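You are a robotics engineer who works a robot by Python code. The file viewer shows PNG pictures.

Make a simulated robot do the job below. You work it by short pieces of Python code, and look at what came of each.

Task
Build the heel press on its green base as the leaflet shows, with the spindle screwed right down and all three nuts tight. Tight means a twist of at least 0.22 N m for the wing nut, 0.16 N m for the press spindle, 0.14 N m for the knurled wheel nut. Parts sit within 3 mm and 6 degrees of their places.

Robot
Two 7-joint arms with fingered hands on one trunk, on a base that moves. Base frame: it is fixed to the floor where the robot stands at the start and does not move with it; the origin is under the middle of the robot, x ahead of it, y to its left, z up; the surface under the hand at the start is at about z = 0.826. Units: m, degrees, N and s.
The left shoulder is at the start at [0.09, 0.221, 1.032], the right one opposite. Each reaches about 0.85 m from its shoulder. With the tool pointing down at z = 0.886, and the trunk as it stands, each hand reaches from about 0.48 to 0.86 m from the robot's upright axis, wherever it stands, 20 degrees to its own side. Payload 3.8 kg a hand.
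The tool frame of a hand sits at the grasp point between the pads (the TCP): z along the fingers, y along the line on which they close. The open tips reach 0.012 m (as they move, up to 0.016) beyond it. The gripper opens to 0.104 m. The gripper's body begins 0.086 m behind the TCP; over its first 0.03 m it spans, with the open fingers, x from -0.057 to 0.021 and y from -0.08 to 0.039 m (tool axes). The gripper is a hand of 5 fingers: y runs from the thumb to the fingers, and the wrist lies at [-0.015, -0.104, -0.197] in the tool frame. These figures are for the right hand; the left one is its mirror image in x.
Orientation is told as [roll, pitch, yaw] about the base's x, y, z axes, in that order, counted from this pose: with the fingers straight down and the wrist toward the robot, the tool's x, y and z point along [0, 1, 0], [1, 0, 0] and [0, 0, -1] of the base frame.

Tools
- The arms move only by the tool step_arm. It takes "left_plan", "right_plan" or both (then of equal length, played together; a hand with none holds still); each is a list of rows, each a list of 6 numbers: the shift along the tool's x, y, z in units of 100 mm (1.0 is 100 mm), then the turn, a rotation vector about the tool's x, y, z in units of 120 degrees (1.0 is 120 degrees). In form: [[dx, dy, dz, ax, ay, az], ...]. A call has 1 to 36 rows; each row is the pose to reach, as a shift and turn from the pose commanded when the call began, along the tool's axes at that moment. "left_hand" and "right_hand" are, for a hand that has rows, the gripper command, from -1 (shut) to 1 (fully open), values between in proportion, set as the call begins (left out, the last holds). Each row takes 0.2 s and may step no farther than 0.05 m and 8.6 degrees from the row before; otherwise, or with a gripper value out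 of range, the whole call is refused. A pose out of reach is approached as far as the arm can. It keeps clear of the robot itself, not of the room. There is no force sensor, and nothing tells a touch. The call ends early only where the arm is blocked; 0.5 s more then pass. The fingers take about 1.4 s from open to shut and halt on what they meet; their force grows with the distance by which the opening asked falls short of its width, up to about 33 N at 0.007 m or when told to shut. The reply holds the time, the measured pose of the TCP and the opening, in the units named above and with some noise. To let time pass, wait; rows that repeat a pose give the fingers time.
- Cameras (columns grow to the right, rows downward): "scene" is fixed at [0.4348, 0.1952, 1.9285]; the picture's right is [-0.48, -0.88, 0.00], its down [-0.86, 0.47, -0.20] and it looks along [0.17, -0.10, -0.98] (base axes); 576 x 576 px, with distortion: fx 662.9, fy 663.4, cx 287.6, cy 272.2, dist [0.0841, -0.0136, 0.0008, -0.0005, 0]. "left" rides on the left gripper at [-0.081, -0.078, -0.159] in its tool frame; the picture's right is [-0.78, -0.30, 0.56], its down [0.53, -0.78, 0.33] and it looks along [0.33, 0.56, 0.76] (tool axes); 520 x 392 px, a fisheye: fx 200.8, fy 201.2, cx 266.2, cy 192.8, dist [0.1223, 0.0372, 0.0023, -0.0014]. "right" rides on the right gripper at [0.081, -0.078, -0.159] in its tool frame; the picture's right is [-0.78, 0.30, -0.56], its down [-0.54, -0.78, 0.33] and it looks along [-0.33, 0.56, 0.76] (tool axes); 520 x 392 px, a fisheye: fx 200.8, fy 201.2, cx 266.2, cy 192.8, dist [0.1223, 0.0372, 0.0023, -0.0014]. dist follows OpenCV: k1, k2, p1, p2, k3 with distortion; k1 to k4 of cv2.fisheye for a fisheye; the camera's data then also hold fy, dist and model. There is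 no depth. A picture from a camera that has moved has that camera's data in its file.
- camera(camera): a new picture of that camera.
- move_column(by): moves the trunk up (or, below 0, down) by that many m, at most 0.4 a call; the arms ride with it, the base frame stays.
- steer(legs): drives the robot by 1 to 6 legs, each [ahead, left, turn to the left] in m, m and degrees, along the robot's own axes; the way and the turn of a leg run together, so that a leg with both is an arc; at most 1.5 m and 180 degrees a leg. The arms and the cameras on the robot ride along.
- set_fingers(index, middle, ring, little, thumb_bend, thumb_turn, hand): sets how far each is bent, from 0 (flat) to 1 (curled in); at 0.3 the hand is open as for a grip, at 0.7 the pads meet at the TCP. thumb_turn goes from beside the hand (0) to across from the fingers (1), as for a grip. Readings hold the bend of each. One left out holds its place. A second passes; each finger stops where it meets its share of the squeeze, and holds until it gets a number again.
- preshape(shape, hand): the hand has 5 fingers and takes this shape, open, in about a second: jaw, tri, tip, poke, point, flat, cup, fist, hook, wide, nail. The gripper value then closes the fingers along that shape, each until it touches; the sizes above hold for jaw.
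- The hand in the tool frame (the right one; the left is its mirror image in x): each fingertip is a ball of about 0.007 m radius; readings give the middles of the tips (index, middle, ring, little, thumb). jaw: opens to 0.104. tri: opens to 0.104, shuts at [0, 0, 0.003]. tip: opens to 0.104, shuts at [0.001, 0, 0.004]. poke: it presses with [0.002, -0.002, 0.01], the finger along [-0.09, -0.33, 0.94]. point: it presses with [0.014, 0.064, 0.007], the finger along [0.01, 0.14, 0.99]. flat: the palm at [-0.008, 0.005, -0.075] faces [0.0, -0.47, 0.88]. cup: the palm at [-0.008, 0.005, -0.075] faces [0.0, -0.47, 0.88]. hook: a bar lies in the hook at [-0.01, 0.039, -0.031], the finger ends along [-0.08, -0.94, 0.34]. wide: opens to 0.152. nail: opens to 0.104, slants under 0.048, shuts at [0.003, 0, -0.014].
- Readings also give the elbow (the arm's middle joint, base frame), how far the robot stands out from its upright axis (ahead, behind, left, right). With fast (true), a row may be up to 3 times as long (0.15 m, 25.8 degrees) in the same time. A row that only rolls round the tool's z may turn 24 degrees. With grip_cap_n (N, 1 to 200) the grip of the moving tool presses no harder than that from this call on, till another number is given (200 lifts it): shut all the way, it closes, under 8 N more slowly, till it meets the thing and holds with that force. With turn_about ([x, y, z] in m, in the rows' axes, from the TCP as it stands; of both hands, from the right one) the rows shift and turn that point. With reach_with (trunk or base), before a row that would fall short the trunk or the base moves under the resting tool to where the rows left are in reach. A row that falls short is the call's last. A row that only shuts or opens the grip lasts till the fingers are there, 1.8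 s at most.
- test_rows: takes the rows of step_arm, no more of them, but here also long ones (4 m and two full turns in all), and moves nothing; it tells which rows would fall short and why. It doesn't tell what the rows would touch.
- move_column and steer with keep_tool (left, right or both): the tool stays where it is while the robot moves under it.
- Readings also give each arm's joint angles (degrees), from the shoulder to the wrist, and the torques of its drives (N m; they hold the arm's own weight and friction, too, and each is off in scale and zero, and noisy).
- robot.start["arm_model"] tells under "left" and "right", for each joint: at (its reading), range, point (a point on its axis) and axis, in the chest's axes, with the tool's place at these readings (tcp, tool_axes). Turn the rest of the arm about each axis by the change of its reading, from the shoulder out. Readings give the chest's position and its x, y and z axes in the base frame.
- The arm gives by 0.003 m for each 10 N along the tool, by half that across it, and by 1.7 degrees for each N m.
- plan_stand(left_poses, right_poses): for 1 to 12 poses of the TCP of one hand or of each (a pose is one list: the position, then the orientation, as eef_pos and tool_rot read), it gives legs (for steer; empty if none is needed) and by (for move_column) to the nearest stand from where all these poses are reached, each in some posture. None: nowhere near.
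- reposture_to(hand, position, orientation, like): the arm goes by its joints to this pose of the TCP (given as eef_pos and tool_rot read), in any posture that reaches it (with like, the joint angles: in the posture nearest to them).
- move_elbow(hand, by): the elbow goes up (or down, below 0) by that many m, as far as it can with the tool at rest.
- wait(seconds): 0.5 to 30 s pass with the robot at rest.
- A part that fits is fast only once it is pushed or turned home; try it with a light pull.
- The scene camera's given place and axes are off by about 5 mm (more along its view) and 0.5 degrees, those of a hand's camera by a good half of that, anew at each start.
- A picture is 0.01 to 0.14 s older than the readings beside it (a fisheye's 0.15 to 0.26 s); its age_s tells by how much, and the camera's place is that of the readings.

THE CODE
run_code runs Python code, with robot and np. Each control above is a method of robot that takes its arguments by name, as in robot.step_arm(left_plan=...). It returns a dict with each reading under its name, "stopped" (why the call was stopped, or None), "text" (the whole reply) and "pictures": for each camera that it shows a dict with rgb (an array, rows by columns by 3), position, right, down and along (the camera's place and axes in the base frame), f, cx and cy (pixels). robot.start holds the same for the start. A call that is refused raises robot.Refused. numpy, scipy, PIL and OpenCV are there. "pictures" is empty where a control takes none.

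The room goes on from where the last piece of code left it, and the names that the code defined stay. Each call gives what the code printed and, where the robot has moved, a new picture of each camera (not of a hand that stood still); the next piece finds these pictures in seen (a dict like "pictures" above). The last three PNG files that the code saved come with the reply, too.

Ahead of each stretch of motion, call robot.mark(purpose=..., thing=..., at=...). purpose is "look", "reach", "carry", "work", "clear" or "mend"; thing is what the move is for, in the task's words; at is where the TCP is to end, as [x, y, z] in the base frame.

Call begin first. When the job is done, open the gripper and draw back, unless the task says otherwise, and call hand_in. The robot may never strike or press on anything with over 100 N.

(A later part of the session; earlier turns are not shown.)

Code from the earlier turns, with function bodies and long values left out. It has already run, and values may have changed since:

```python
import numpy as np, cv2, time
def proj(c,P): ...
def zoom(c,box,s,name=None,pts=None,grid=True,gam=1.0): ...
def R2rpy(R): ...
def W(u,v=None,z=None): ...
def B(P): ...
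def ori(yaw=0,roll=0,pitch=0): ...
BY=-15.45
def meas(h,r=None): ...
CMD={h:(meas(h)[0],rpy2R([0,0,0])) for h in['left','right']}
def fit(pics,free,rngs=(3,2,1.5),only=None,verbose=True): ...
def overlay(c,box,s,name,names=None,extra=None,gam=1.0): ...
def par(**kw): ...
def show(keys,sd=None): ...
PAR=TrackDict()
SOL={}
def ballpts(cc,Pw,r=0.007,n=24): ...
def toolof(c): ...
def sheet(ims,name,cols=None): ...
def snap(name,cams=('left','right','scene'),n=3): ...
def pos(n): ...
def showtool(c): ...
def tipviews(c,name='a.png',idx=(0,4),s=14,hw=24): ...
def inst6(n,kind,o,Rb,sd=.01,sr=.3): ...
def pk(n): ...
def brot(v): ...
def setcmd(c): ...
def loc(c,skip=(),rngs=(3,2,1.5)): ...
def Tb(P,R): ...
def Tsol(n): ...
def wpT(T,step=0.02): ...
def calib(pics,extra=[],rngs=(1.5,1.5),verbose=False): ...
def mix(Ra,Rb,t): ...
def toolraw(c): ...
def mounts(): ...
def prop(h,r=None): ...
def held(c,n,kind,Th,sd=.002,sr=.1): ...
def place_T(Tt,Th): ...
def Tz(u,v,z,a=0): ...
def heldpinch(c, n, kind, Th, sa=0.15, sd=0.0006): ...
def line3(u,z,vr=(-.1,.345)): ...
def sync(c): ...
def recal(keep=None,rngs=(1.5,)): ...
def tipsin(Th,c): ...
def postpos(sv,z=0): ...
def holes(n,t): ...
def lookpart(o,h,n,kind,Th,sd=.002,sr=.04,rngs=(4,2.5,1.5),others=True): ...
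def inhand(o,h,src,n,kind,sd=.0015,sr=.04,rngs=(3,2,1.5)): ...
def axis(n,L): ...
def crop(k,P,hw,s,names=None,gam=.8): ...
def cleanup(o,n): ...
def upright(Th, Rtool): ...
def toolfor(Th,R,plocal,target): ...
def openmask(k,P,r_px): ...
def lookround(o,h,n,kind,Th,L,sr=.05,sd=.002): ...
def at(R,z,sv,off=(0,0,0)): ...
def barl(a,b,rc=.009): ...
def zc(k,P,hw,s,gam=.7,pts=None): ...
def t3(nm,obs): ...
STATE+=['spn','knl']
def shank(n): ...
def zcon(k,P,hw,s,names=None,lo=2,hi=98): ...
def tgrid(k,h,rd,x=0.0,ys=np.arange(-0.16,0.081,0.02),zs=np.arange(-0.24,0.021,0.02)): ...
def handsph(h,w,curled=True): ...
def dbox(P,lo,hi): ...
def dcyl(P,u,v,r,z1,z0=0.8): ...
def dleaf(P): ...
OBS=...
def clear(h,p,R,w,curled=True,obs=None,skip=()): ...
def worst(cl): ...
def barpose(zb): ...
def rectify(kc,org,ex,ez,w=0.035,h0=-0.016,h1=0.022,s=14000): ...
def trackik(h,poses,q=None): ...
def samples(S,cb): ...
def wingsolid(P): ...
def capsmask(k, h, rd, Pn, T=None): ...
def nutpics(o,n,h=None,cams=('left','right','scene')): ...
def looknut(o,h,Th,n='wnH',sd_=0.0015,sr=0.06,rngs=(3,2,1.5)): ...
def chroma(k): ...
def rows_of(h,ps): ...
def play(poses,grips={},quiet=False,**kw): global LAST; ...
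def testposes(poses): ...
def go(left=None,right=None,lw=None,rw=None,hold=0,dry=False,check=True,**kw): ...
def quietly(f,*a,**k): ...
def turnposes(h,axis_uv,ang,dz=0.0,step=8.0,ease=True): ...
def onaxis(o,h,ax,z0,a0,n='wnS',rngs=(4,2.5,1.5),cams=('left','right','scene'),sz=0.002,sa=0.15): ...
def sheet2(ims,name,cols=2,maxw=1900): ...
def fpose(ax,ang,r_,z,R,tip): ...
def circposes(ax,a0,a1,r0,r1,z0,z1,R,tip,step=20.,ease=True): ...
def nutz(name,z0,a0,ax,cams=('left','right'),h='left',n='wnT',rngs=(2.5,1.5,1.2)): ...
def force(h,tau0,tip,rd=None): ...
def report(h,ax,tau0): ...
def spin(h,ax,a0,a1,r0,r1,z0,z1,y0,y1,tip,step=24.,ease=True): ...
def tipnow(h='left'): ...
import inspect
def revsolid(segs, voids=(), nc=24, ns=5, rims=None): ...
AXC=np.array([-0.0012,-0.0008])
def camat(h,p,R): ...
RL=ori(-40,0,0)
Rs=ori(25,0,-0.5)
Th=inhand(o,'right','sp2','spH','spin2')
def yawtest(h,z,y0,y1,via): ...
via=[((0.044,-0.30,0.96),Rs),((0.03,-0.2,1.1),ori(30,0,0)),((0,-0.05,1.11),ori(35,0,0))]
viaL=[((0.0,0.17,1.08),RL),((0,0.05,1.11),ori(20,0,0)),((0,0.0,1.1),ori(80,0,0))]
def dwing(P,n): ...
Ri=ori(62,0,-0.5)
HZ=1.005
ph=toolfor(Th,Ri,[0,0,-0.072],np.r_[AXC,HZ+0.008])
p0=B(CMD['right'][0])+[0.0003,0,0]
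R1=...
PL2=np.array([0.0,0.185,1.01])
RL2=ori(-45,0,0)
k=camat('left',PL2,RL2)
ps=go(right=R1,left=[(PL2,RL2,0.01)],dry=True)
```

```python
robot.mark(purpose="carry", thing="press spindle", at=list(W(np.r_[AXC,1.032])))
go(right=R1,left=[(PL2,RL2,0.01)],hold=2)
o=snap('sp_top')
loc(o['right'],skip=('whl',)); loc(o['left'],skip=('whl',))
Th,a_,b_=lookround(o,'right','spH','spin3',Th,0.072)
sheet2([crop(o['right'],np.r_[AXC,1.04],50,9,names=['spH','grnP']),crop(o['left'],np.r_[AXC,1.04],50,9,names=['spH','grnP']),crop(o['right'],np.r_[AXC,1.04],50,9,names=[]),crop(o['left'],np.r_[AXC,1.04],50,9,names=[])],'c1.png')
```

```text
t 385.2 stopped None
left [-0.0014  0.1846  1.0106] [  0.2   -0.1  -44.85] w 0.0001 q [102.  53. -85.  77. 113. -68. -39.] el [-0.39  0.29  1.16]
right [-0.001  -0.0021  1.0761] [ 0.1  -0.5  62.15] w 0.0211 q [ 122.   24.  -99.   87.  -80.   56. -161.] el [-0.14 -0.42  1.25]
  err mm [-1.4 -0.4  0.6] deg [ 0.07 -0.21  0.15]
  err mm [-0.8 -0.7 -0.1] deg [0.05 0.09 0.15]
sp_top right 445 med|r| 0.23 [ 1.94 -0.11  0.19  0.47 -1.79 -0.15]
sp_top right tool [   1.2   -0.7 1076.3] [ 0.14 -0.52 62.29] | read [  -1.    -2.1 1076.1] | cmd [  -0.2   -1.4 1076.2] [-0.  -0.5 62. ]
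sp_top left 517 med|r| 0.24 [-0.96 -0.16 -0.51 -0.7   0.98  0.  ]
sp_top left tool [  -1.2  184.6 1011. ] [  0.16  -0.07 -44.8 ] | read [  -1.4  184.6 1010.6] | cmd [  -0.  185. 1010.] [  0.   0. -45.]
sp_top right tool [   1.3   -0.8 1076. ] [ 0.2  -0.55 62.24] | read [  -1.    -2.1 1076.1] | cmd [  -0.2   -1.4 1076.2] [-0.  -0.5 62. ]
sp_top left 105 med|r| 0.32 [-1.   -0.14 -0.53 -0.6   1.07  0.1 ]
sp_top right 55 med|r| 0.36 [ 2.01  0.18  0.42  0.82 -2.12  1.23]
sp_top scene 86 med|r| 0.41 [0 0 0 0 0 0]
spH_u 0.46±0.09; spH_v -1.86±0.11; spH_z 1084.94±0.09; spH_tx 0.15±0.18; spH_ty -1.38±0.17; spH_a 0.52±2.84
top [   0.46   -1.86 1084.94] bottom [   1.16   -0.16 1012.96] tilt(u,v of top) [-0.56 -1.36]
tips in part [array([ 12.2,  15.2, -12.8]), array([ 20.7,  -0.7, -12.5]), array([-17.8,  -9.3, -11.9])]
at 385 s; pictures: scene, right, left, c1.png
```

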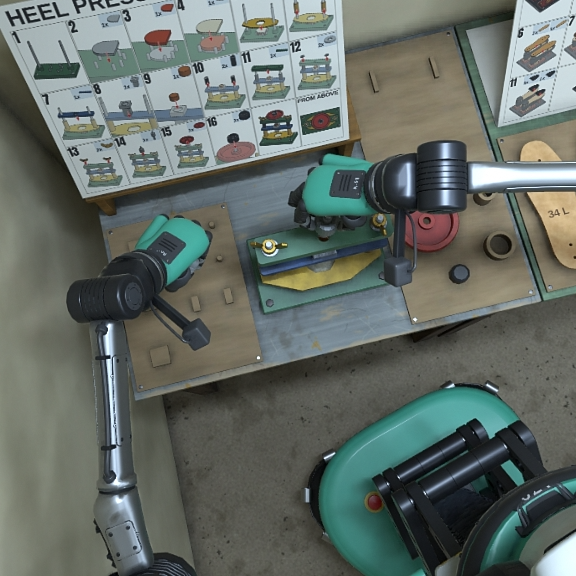

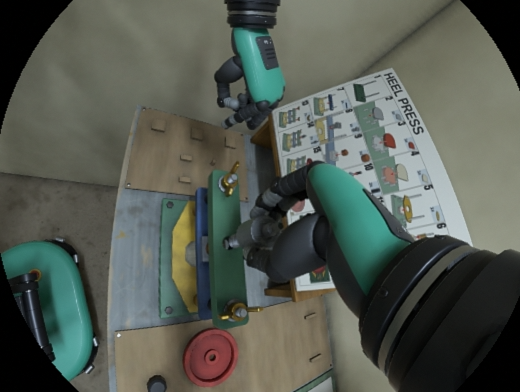

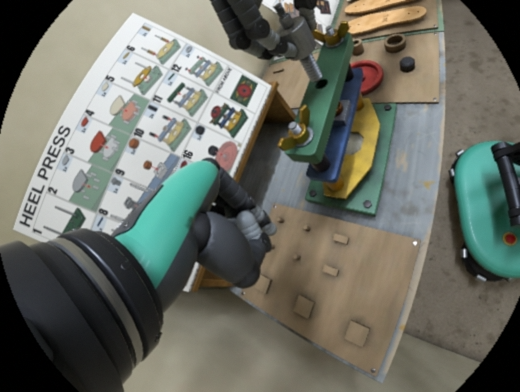

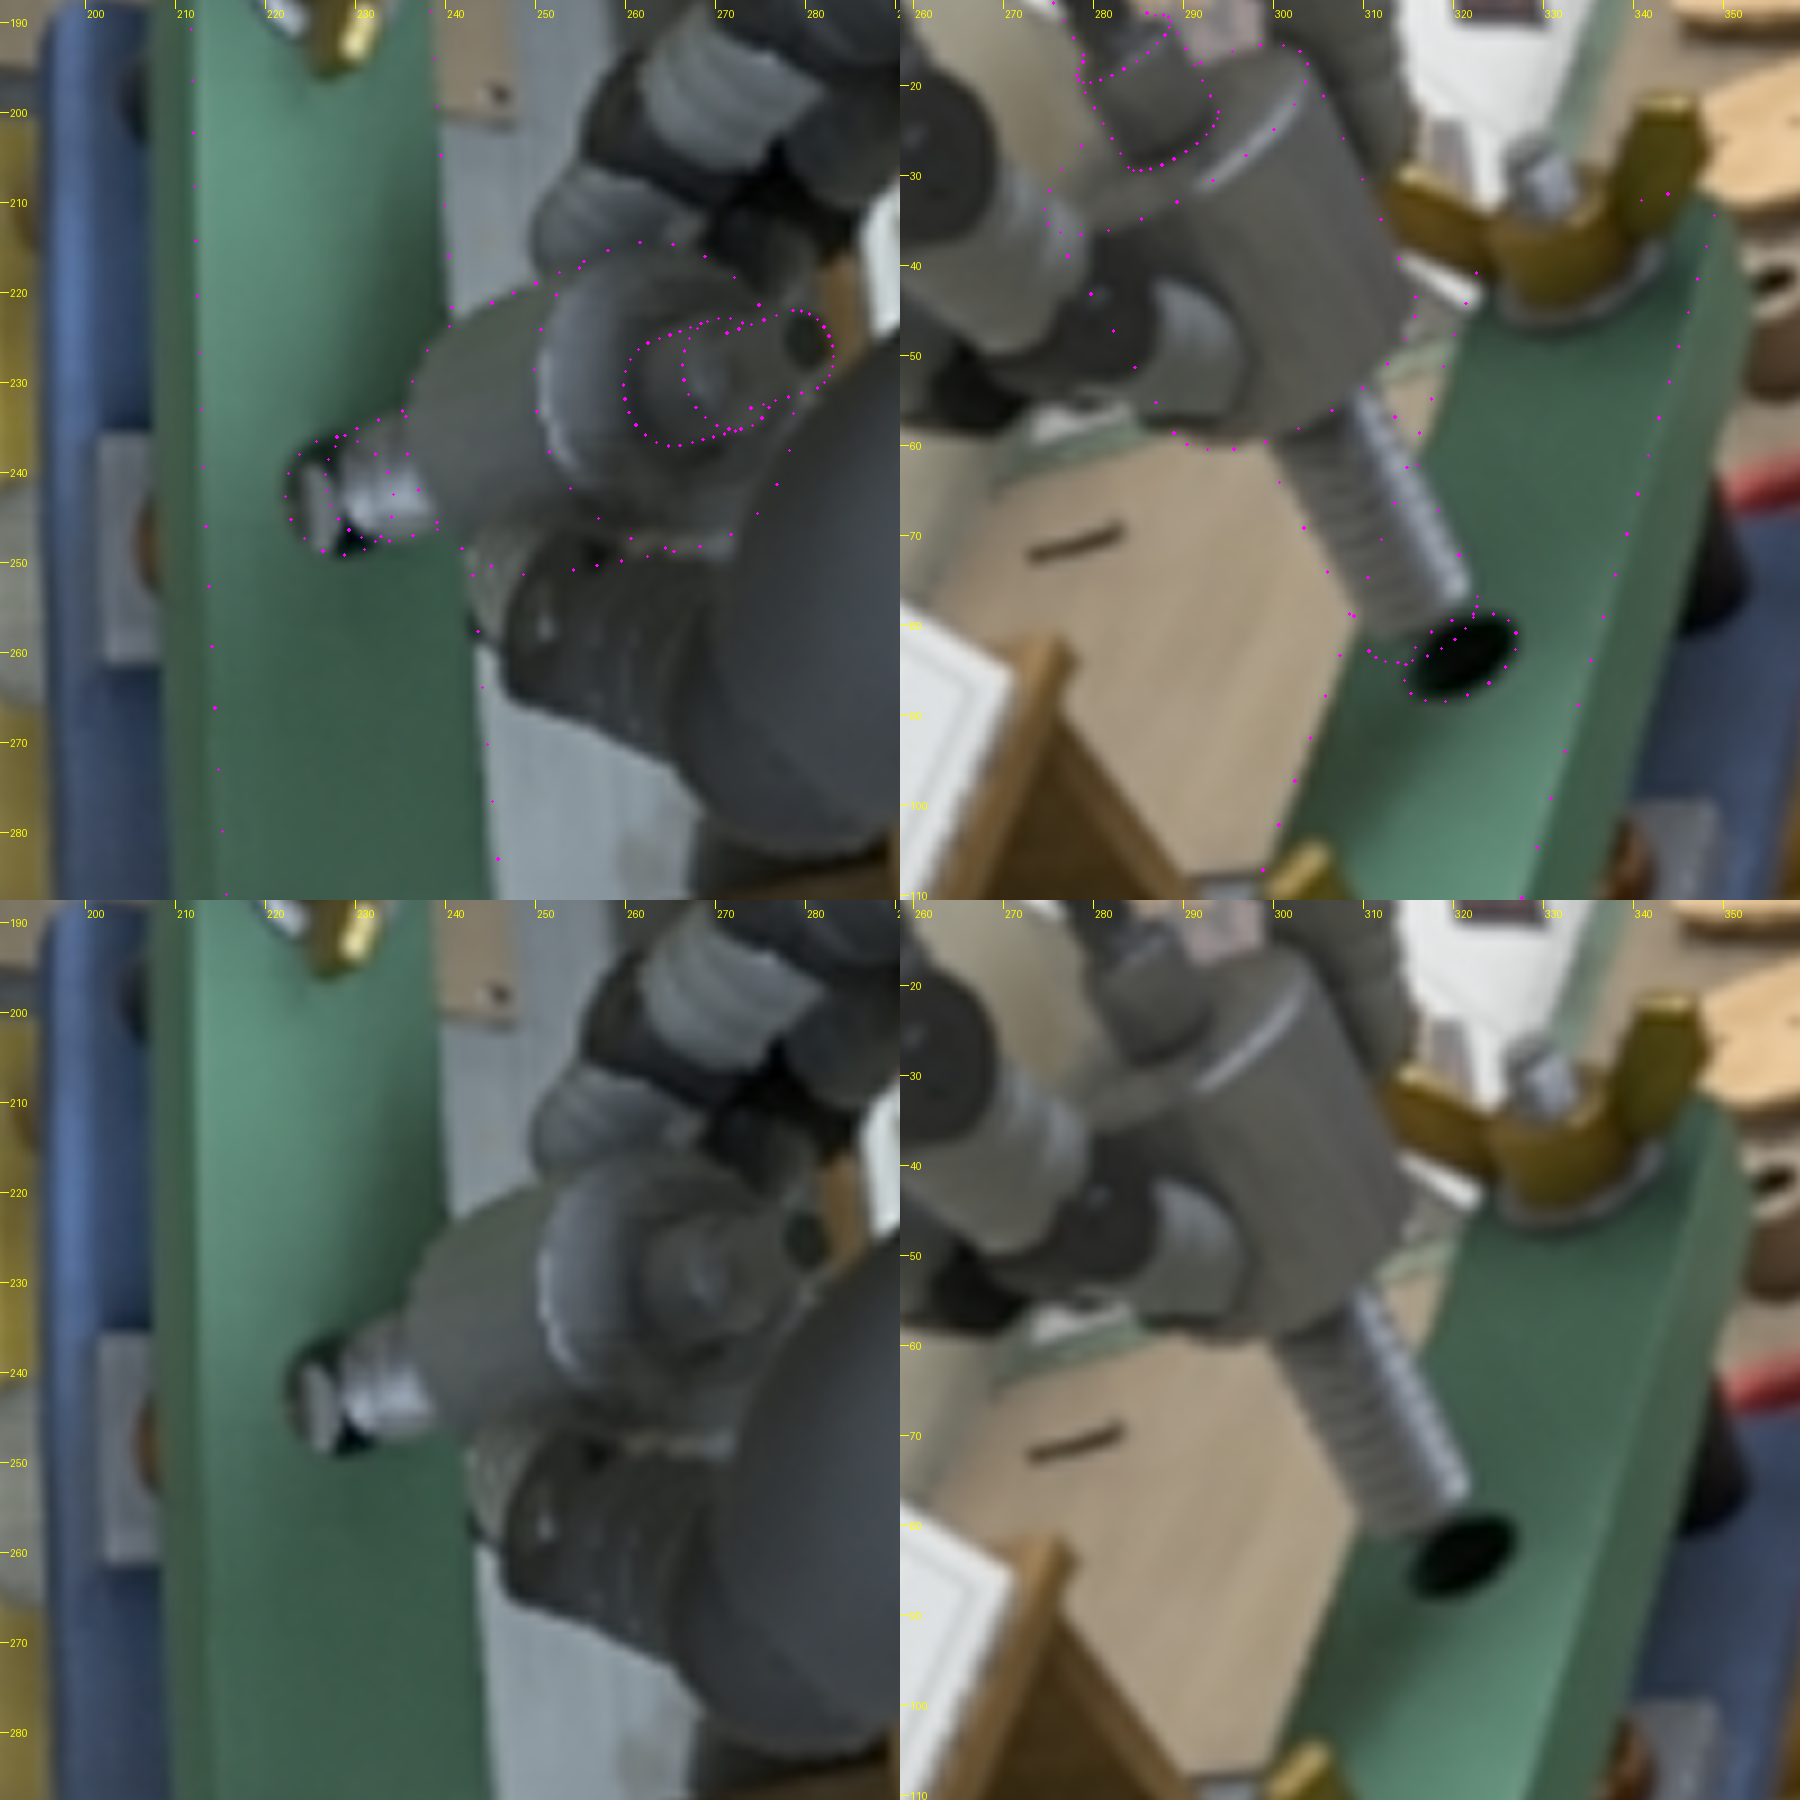

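```python
par(SL=(0.068,.004),S3R=(0.0075,.001))
fr=pk('spH')+['SL','S3R']
sd,M=fit([o['left'],o['right'],o['scene']],fr,(2.5,1.5,1.2,1.2),only=['spH']); show(fr,sd)
SLn=PAR['SL']; a_,b_=axis('spH',SLn)
Th=np.linalg.inv(Tb(*toolof(o['right'])))@Tsol('spH')
sheet2([crop(o['right'],np.r_[AXC,1.02],25,18,names=['spH','grnP']),crop(o['left'],np.r_[AXC,1.02],25,18,names=['spH','grnP'])],'c1.png')
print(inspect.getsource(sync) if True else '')
```

```text
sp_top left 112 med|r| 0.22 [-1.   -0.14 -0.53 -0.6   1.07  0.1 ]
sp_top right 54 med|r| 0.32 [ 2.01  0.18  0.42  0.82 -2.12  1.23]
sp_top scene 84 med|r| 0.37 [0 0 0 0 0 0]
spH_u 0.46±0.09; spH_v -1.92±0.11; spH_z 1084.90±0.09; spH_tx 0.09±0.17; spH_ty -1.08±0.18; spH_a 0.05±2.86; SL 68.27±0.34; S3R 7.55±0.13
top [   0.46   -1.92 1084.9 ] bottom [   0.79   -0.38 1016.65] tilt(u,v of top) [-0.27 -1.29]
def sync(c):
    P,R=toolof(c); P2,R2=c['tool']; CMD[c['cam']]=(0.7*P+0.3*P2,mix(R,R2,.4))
at 385 s; pictures: c1.png
```

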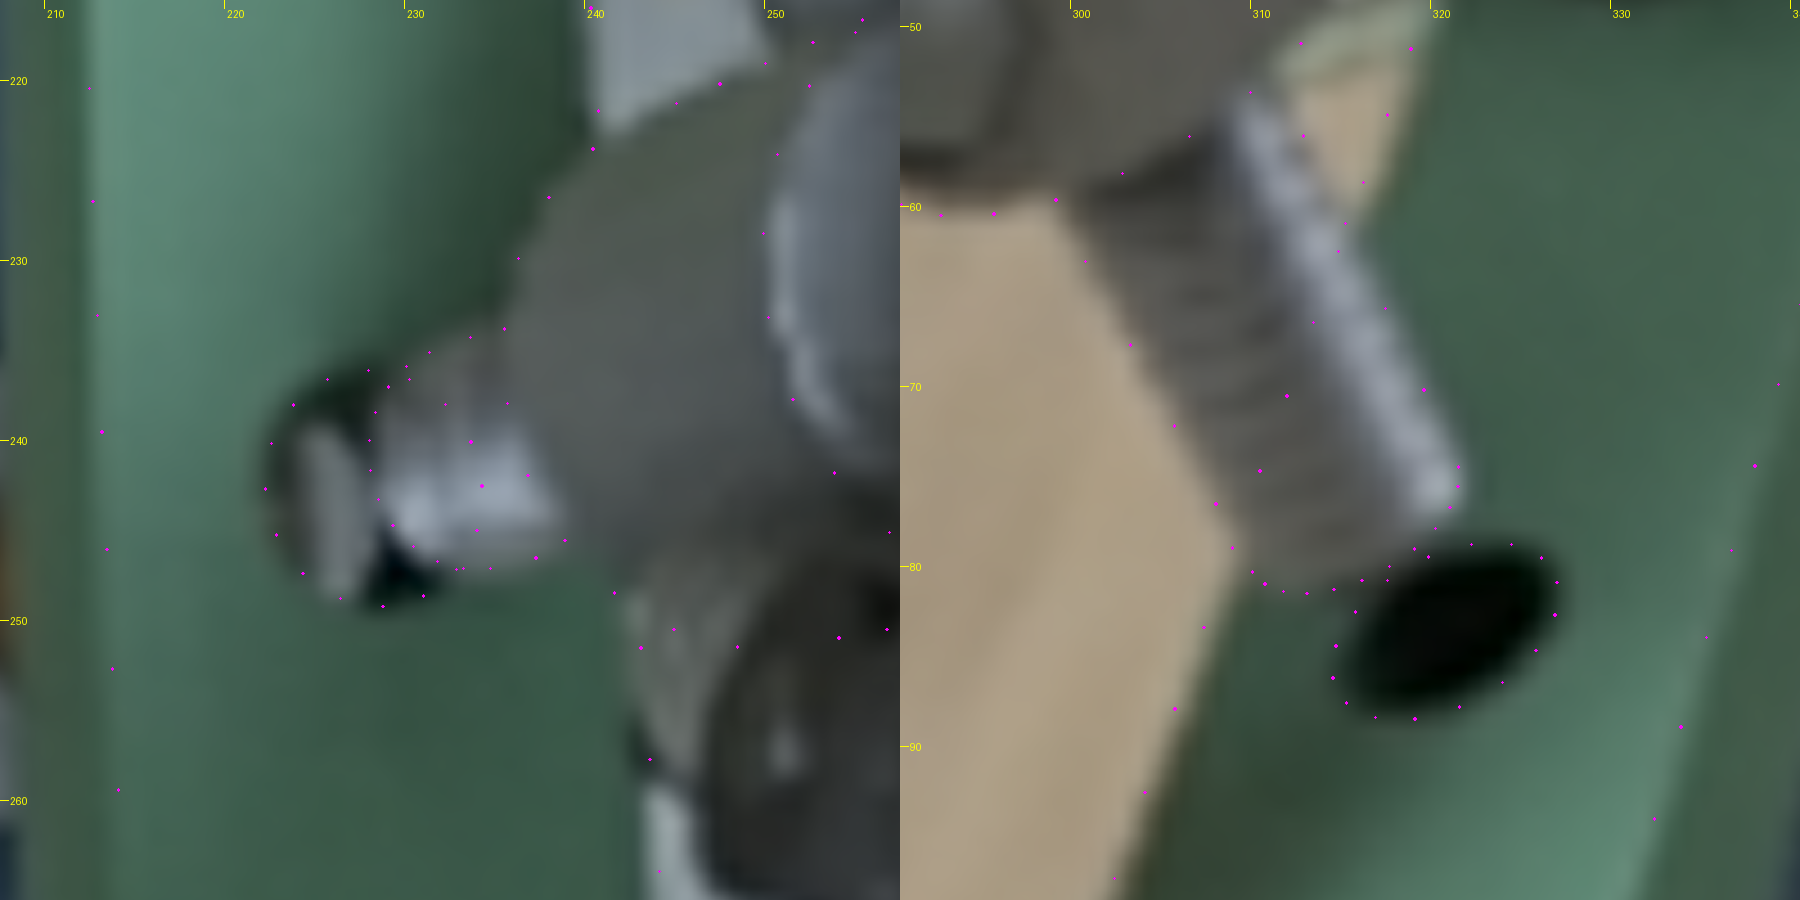

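```python
def delta_to(h,c,Th,plocal,target,R_des=None):
    Pv,Rv=toolof(c); Rn=upright(Th,Rv) if R_des is None else R_des
    pn=toolfor(Th,Rn,plocal,target); P0,R0=CMD[h]
    return B(P0)+(pn-B(Pv)), (Rn@Rv.T)@R0
pn,Rn=delta_to('right',o['right'],Th,[0,0,-SLn],np.r_[AXC,1.007]); print(pn,np.round(R2rpy(Rn),2))
go(right=[(pn,Rn,0.005)],hold=2,quiet=True)
tauA=np.array(LAST['right_joint torques'])
o=snap('sp_top2')
quietly(loc,o['right'],skip=('whl',)); quietly(loc,o['left'],skip=('whl',))
Th,a_,b_=lookround(o,'right','spH','spin3',Th,SLn)
sheet2([crop(o['right'],np.r_[AXC,1.02],25,18,names=['spH','grnP']),crop(o['left'],np.r_[AXC,1.02],25,18,names=['spH','grnP'])],'c1.png')
```

```text
[-0.0019 -0.0004  1.0665] [-0.37  0.77 46.55]
sp_top2 right tool [  -0.2    0.1 1066. ] [-0.2  0.8 62.2] | read [  -1.5   -0.7 1066.2] | cmd [  -1.9   -0.4 1066.5] [-0.37  0.77 62.  ]
sp_top2 left 114 med|r| 0.22 [-1.34  0.2  -0.17 -0.34  1.07 -0.11]
sp_top2 right 52 med|r| 0.34 [ 0.52 -0.24  0.24  1.63 -1.68  1.19]
sp_top2 scene 90 med|r| 0.28 [0 0 0 0 0 0]
spH_u -0.72±0.09; spH_v -0.53±0.12; spH_z 1074.56±0.10; spH_tx -0.40±0.15; spH_ty 0.29±0.12; spH_a 0.04±2.86
top [  -0.72   -0.53 1074.56] bottom [  -1.07   -1.12 1006.3 ] tilt(u,v of top) [0.29 0.49]
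tips in part [array([ 11.9,  15.2, -12.3]), array([ 21. ,  -0.1, -12.1]), array([-17.9,  -9.5, -11.8])]
at 386 s; pictures: scene, right, c1.png
```

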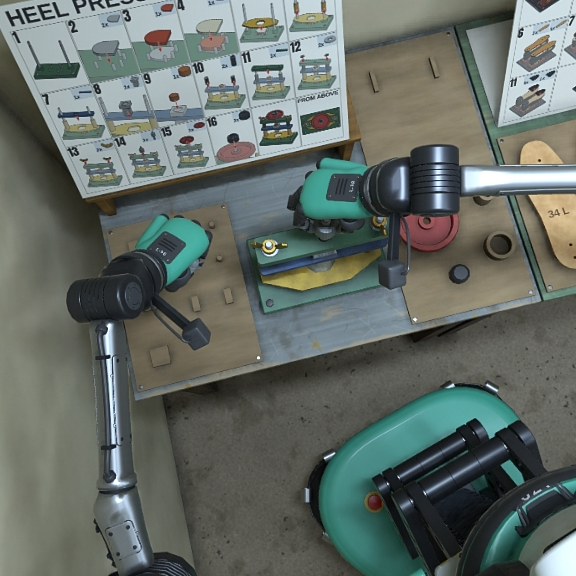

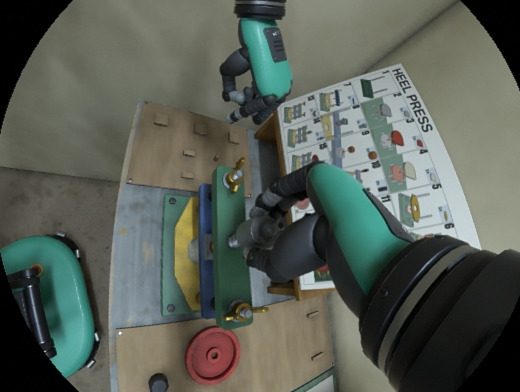

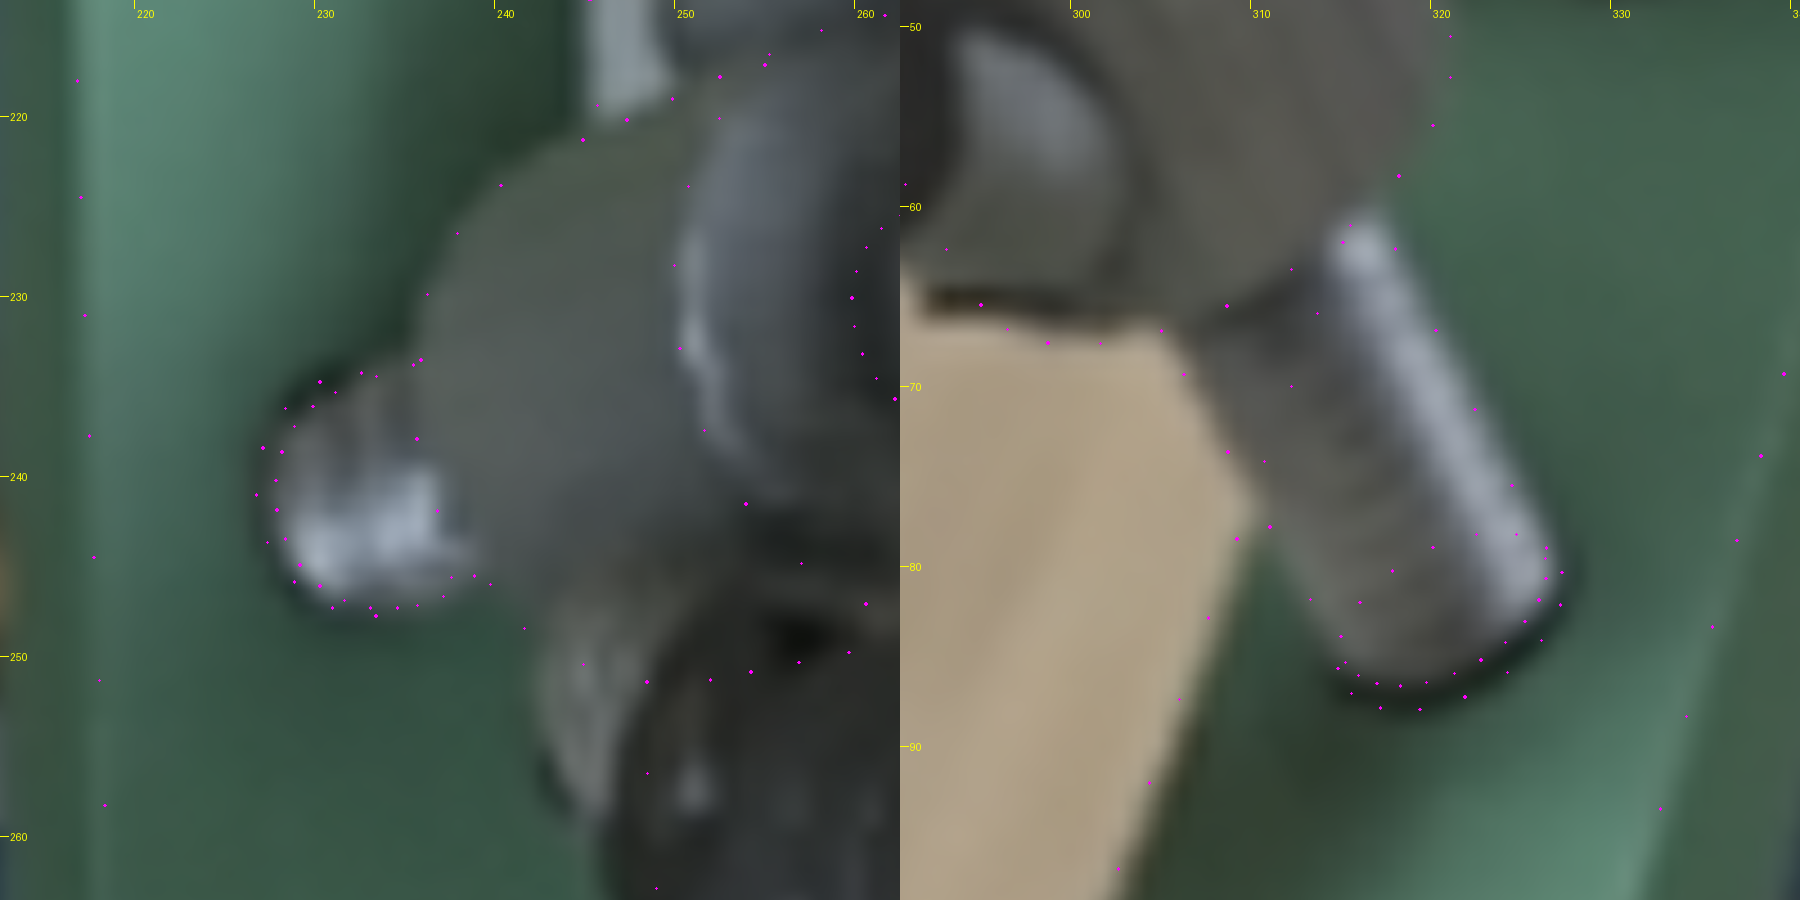

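```python
def down(h,steps,tau0,thr=3.0,tip=np.zeros(3)):
    for dz in steps:
        P,R=CMD[h]; n=max(1,int(np.ceil(dz/0.004)))
        play({h:[(P-[0,0,dz*(i+1)/n],R) for i in range(n)]},quiet=True)
        F=force(h,tau0,tip); Pm,Rm=meas(h)
        print('cmd z %.1f err %s F %s dtau %s tips z %s'%(CMD[h][0][2]*1000,np.round((B(Pm)-B(CMD[h][0]))*1000,1),np.round(F,1),np.round(np.array(LAST[h+'_joint torques'])-tau0,2),np.round(np.array(LAST[h+'_fingertips'])[[0,1,4],2]*1000,1)))
        if abs(F[2])>thr: return True
    return False
down('right',[0.005,0.007,0.007,0.007],tauA)
```

```text
cmd z 1061.5 err [ 1.1  0.6 -0.9] F [ 0.6  0.9 -0.7] dtau [-0.29 -0.78 -0.08 -0.53 -0.04 -0.07 -0.01] tips z [3.7 3.5 3.3]
cmd z 1054.5 err [ 0.8 -0.  -0.2] F [ 0.3  1.2 -1.3] dtau [-0.59 -0.75 -0.25 -0.09 -0.07 -0.04  0.05] tips z [3.8 3.5 3.3]
cmd z 1047.5 err [ 0.3  0.8 -0.5] F [ 0.4  0.6 -0.7] dtau [-0.31 -0.78 -0.03 -0.36 -0.03 -0.03 -0.04] tips z [3.9 3.5 2.8]
cmd z 1040.5 err [0.1 0.2 1.7] F [ 0.6  0.6 -2.8] dtau [-1.11 -0.56 -1.16  0.12 -0.08  0.18 -0.02] tips z [3.3 3.5 3.6]
at 389 s; pictures: scene, right
```

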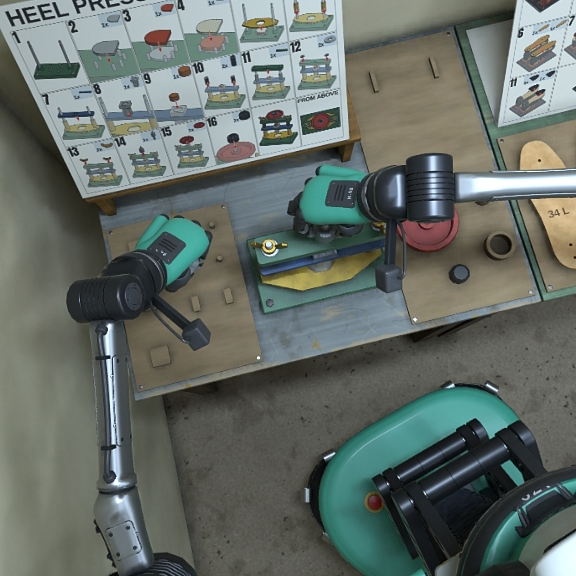

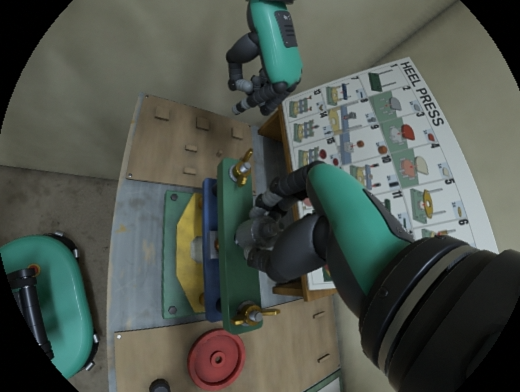

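```python
o=snap('sp_in')
quietly(loc,o['right'],skip=('whl',)); quietly(loc,o['left'],skip=('whl',))
Th2,a_,b_=lookround(o,'right','spH','spin2',Th,SLn)
print(np.round((Th2[:3,3]-Th[:3,3])*1000,2))
sheet2([crop(o['right'],np.r_[AXC,1.03],35,12,names=['spH','grnP']),crop(o['left'],np.r_[AXC,1.01],45,10,names=['spH','grnP'])],'c1.png')
```

```text
sp_in right tool [   0.4   -0.4 1044.1] [-0.21  0.72 62.21] | read [  -1.8   -0.2 1042.2] | cmd [  -1.9   -0.4 1040.5] [-0.37  0.77 62.  ]
sp_in left 88 med|r| 0.25 [-1.58  0.31  0.06 -0.1   1.01 -0.06]
sp_in right 32 med|r| 0.29 [ 2.4  -0.96 -0.8   0.88 -0.95 -0.69]
sp_in scene 66 med|r| 0.42 [0 0 0 0 0 0]
spH_u -0.18±0.11; spH_v -0.56±0.13; spH_z 1052.83±0.15; spH_tx -0.37±0.40; spH_ty 0.03±0.32; spH_a -0.03±2.86
top [  -0.18   -0.56 1052.83] bottom [ -0.51  -1.5  984.57] tilt(u,v of top) [0.28 0.79]
tips in part [array([ 11.8,  15.5, -12. ]), array([ 20.8,  -0.4, -12.2]), array([-18.4,  -8.4, -12.4])]
[ 0.21  0.43 -0.18]
at 389 s; pictures: c1.png
```

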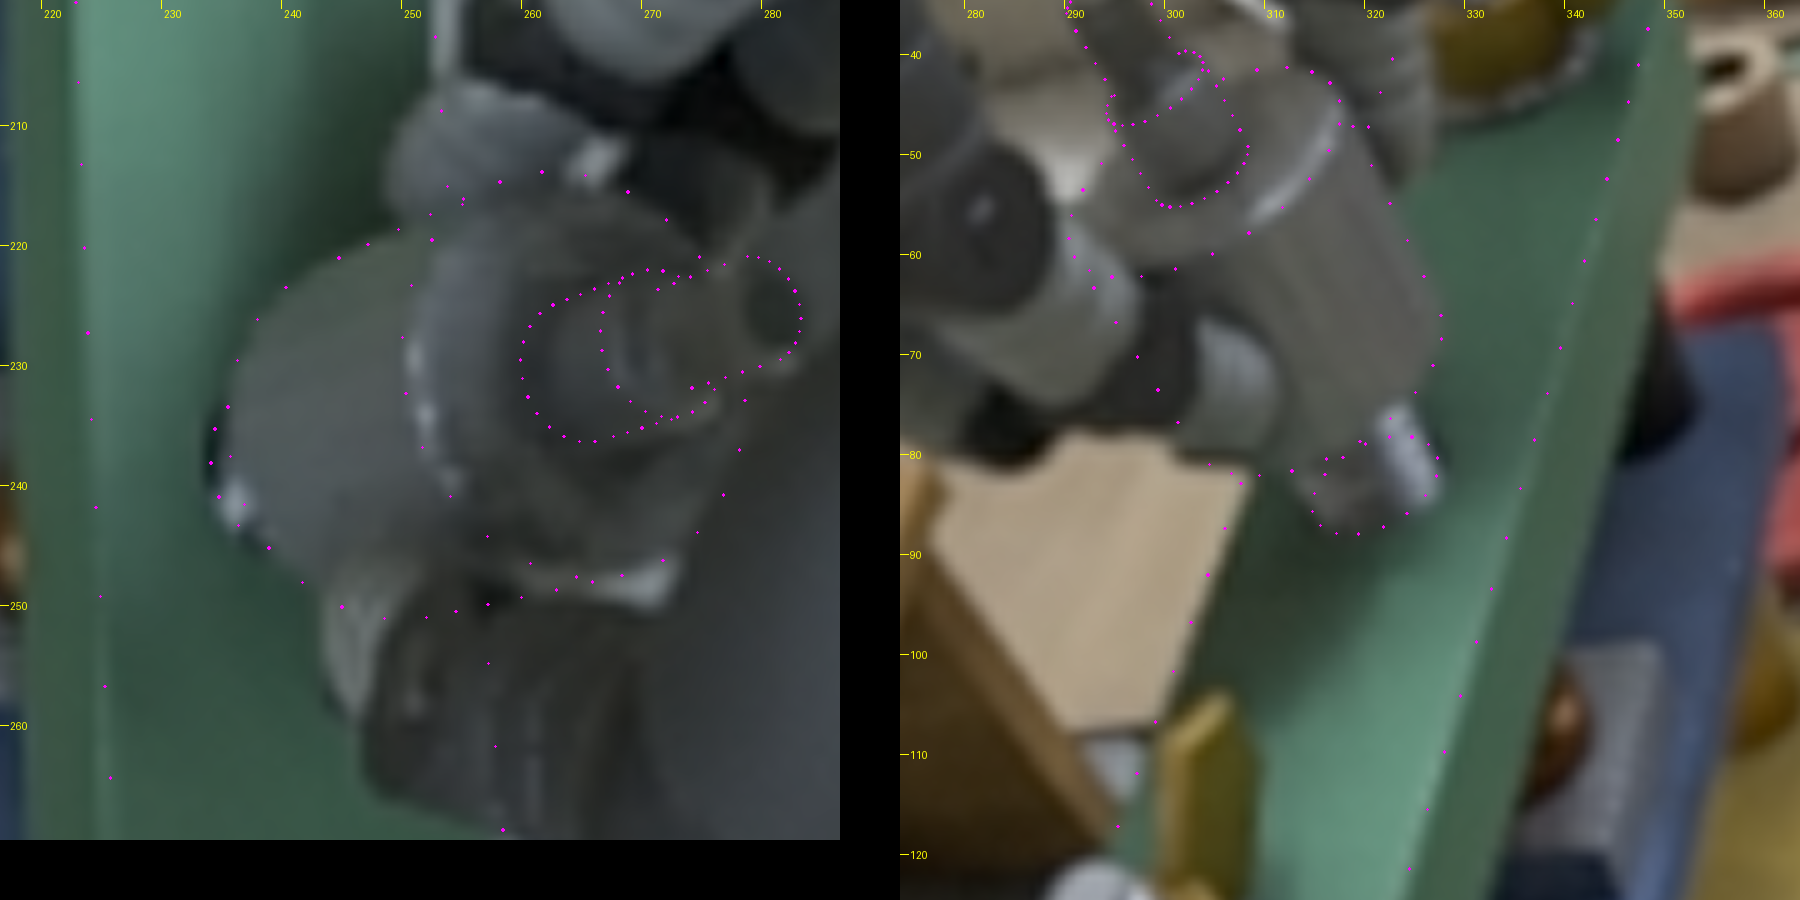

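```python
robot.mark(purpose="work", thing="press spindle", at=list(W(np.r_[AXC,1.041])))
ps=turnposes('right',(-0.0018,-0.0007),-128,0.0003,step=8)
ok,t=testposes({'right':ps}); print(ok,t[:200])
play({'right':ps+[ps[-1]]})
o=snap('sp_t1')
quietly(loc,o['right'],skip=('whl',)); quietly(loc,o['left'],skip=('whl',))
Th2,a_,b_=lookround(o,'right','spH','spin2',Th,SLn)
print(np.round((Th2[:3,3]-Th[:3,3])*1000,2),LAST['right_joint torques'])
sheet2([crop(o['right'],np.r_[AXC,1.03],35,12,names=['spH','grnP']),crop(o['left'],np.r_[AXC,1.01],45,10,names=['spH','grnP'])],'c1.png')
```

```text
True every row is in reach
right fingertips at the last pose, as now bent (base frame): [[0.634, 0.018, 1.036], [0.615, 0.014, 1.036], [0.596, 0.034, 1.105], [0.584, 0.033, 1.11], [0.618, 0.054, 1.037]]
t 393.7 stopped None
right [-0.0009 -0.0028  1.0411] [ -0.4    0.6  -65.75] w 0.0214 q [ 118.  -19. -108.   38.  -87.  115.  -51.] el [-0.2  -0.21  1.22]
  err mm [ 0.6 -2.   0.3] deg [-0.17 -0.04  0.25]
sp_t1 right tool [  -1.4   -1.9 1039.9] [ -0.48   0.72 -65.83] | read [  -0.9   -2.8 1041.1] | cmd [  -1.5   -0.8 1040.8] [ -0.37   0.77 -66.  ]
sp_t1 left 47 med|r| 0.38 [-1.28 -0.12 -0.11 -0.75  1.03 -0.09]
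sp_t1 right 50 med|r| 0.25 [ 0.55 -1.09  0.45 -1.28  0.42  0.12]
sp_t1 scene 75 med|r| 0.33 [0 0 0 0 0 0]
spH_u -1.36±0.07; spH_v -0.43±0.13; spH_z 1049.34±0.24; spH_tx -1.31±0.38; spH_ty -0.12±0.27; spH_a 0.02±2.86
top [  -1.36   -0.43 1049.34] bottom [ -1.72  -1.57 981.08] tilt(u,v of top) [0.3  0.96]
tips in part [array([ 13.3,  14.9, -13.9]), array([ 20.7,   1.4, -14. ]), array([-17.7,  -8.2, -12.5])]
[ 0.39 -0.59 -0.84] [19.66, 3.48, 3.22, -4.05, -0.82, 0.36, -0.02]
at 394 s; pictures: scene, right, c1.png
```

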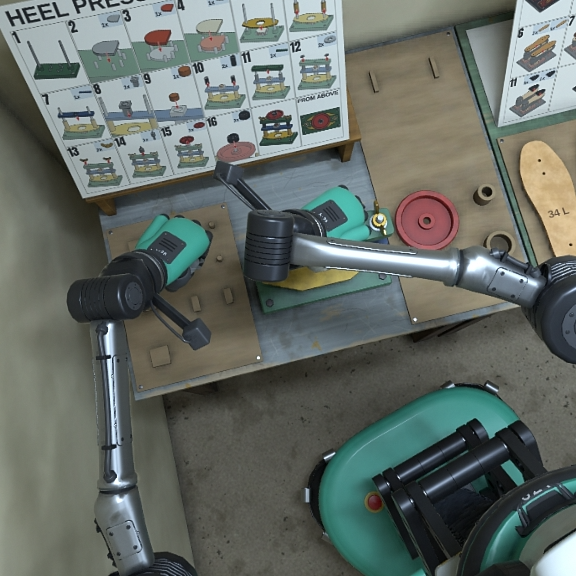

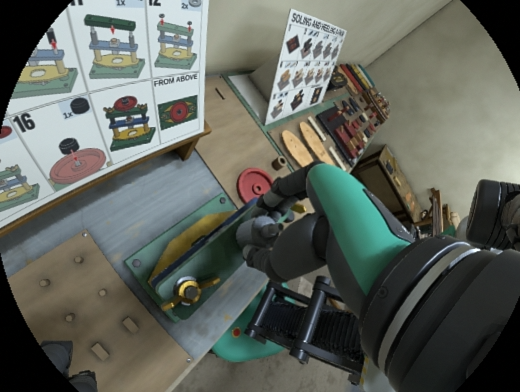

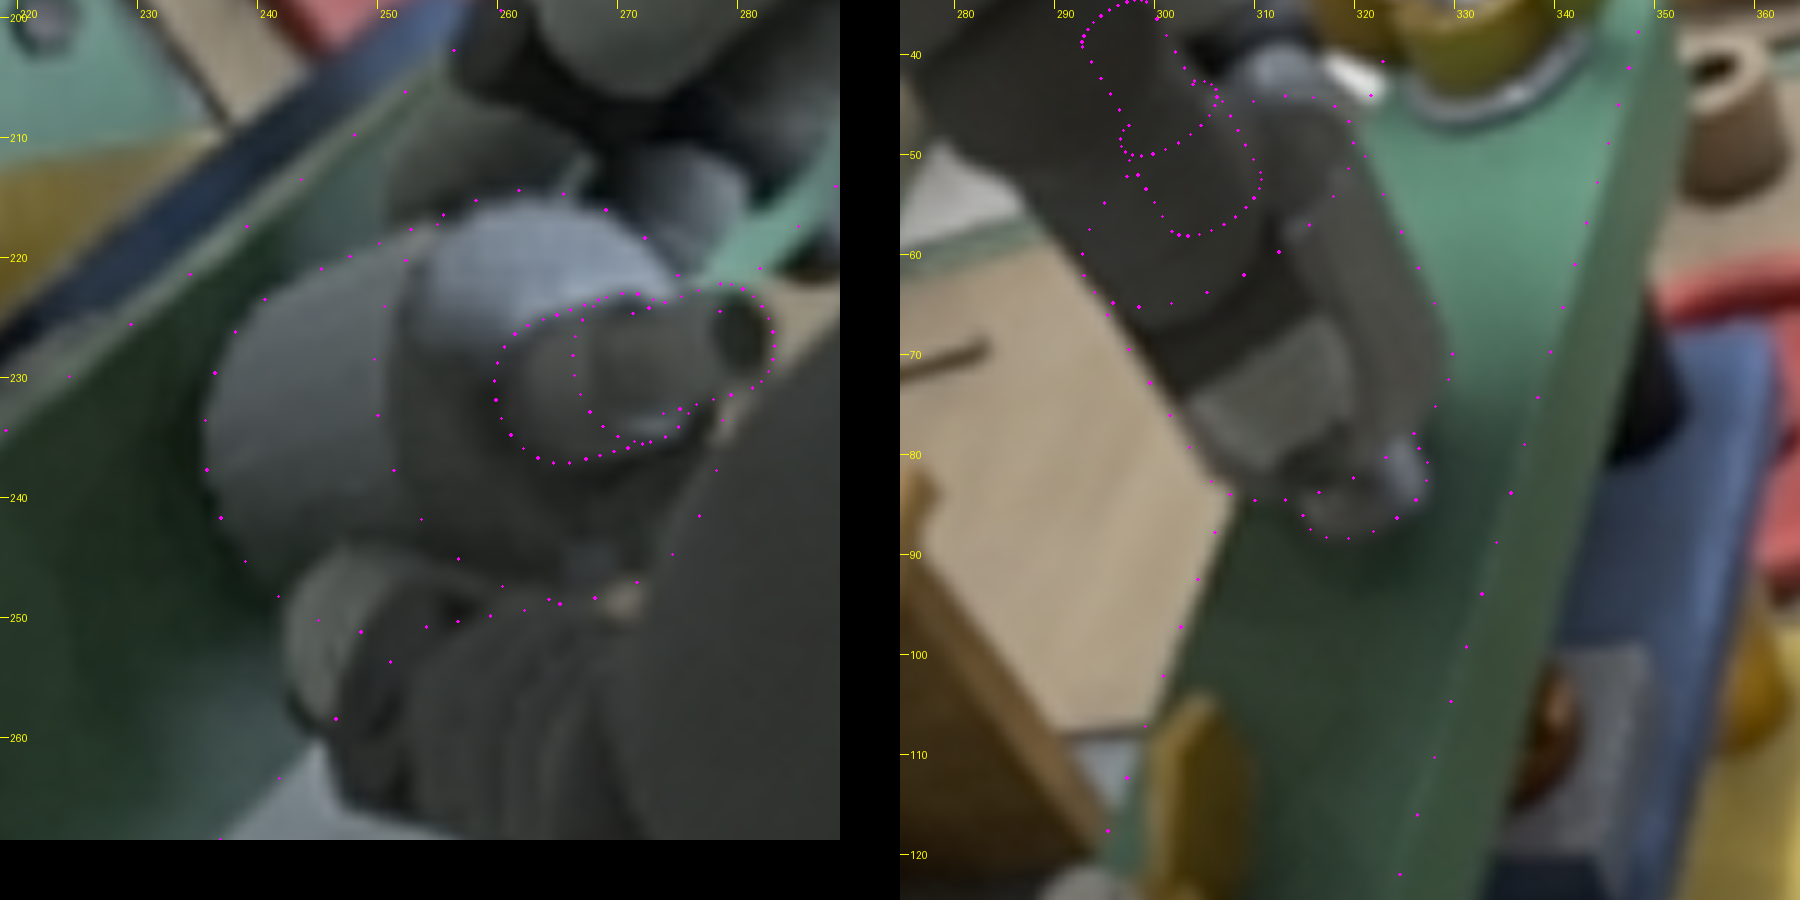

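```python
tauB=np.array(LAST['right_joint torques'])
P,R=CMD['right']; CMD['right']=(P,R)
down('right',[0.003,0.003],tauB,thr=4)
o=snap('sp_in2')
quietly(loc,o['right'],skip=('whl',)); quietly(loc,o['left'],skip=('whl',))
Th3,a_,b_=lookround(o,'right','spH','spin2',Th2,SLn)
print(np.round((Th3[:3,3]-Th[:3,3])*1000,2),LAST['right_joint torques'])
sheet2([crop(o['right'],np.r_[AXC,1.03],35,12,names=['spH','grnP']),crop(o['left'],np.r_[AXC,1.01],45,10,names=['spH','grnP']),zoom(o['right']['rgb'],(0,90,210,230),6) if False else overlay(o['right'],(0,70,210,230),4,None,[])],'c1.png')
```

```text
cmd z 1037.8 err [ 0.5 -2.1  2.9] F [-0.7 -0.7 -7.5] dtau [-3.82 -0.35 -0.57  0.95  0.69 -0.25 -0.13] tips z [4.  4.1 3.6]
sp_in2 right tool [  -1.6   -2.1 1039.3] [ -0.47   0.66 -65.84] | read [  -1.    -2.9 1040.7] | cmd [  -1.5   -0.8 1037.8] [ -0.37   0.77 -66.  ]
sp_in2 left 48 med|r| 0.29 [-0.26 -0.66 -0.38 -0.65  1.87  0.12]
sp_in2 right 44 med|r| 0.27 [-0.3  -0.34 -0.27 -2.02  4.36  0.8 ]
sp_in2 scene 85 med|r| 0.44 [0 0 0 0 0 0]
spH_u -1.44±0.07; spH_v -0.15±0.13; spH_z 1049.73±0.24; spH_tx -0.11±0.40; spH_ty -0.13±0.27; spH_a 0.00±2.86
top [  -1.44   -0.15 1049.73] bottom [ -1.61  -1.49 981.47] tilt(u,v of top) [0.14 1.12]
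tips in part [array([ 13.7,  14.8, -14.9]), array([ 21.1,   1.2, -15.1]), array([-17.4,  -8.4, -13.4])]
[ 0.68 -0.91 -1.81] [15.84, 3.13, 2.65, -3.1, -0.13, 0.11, -0.15]
at 394 s; pictures: scene, c1.png
```

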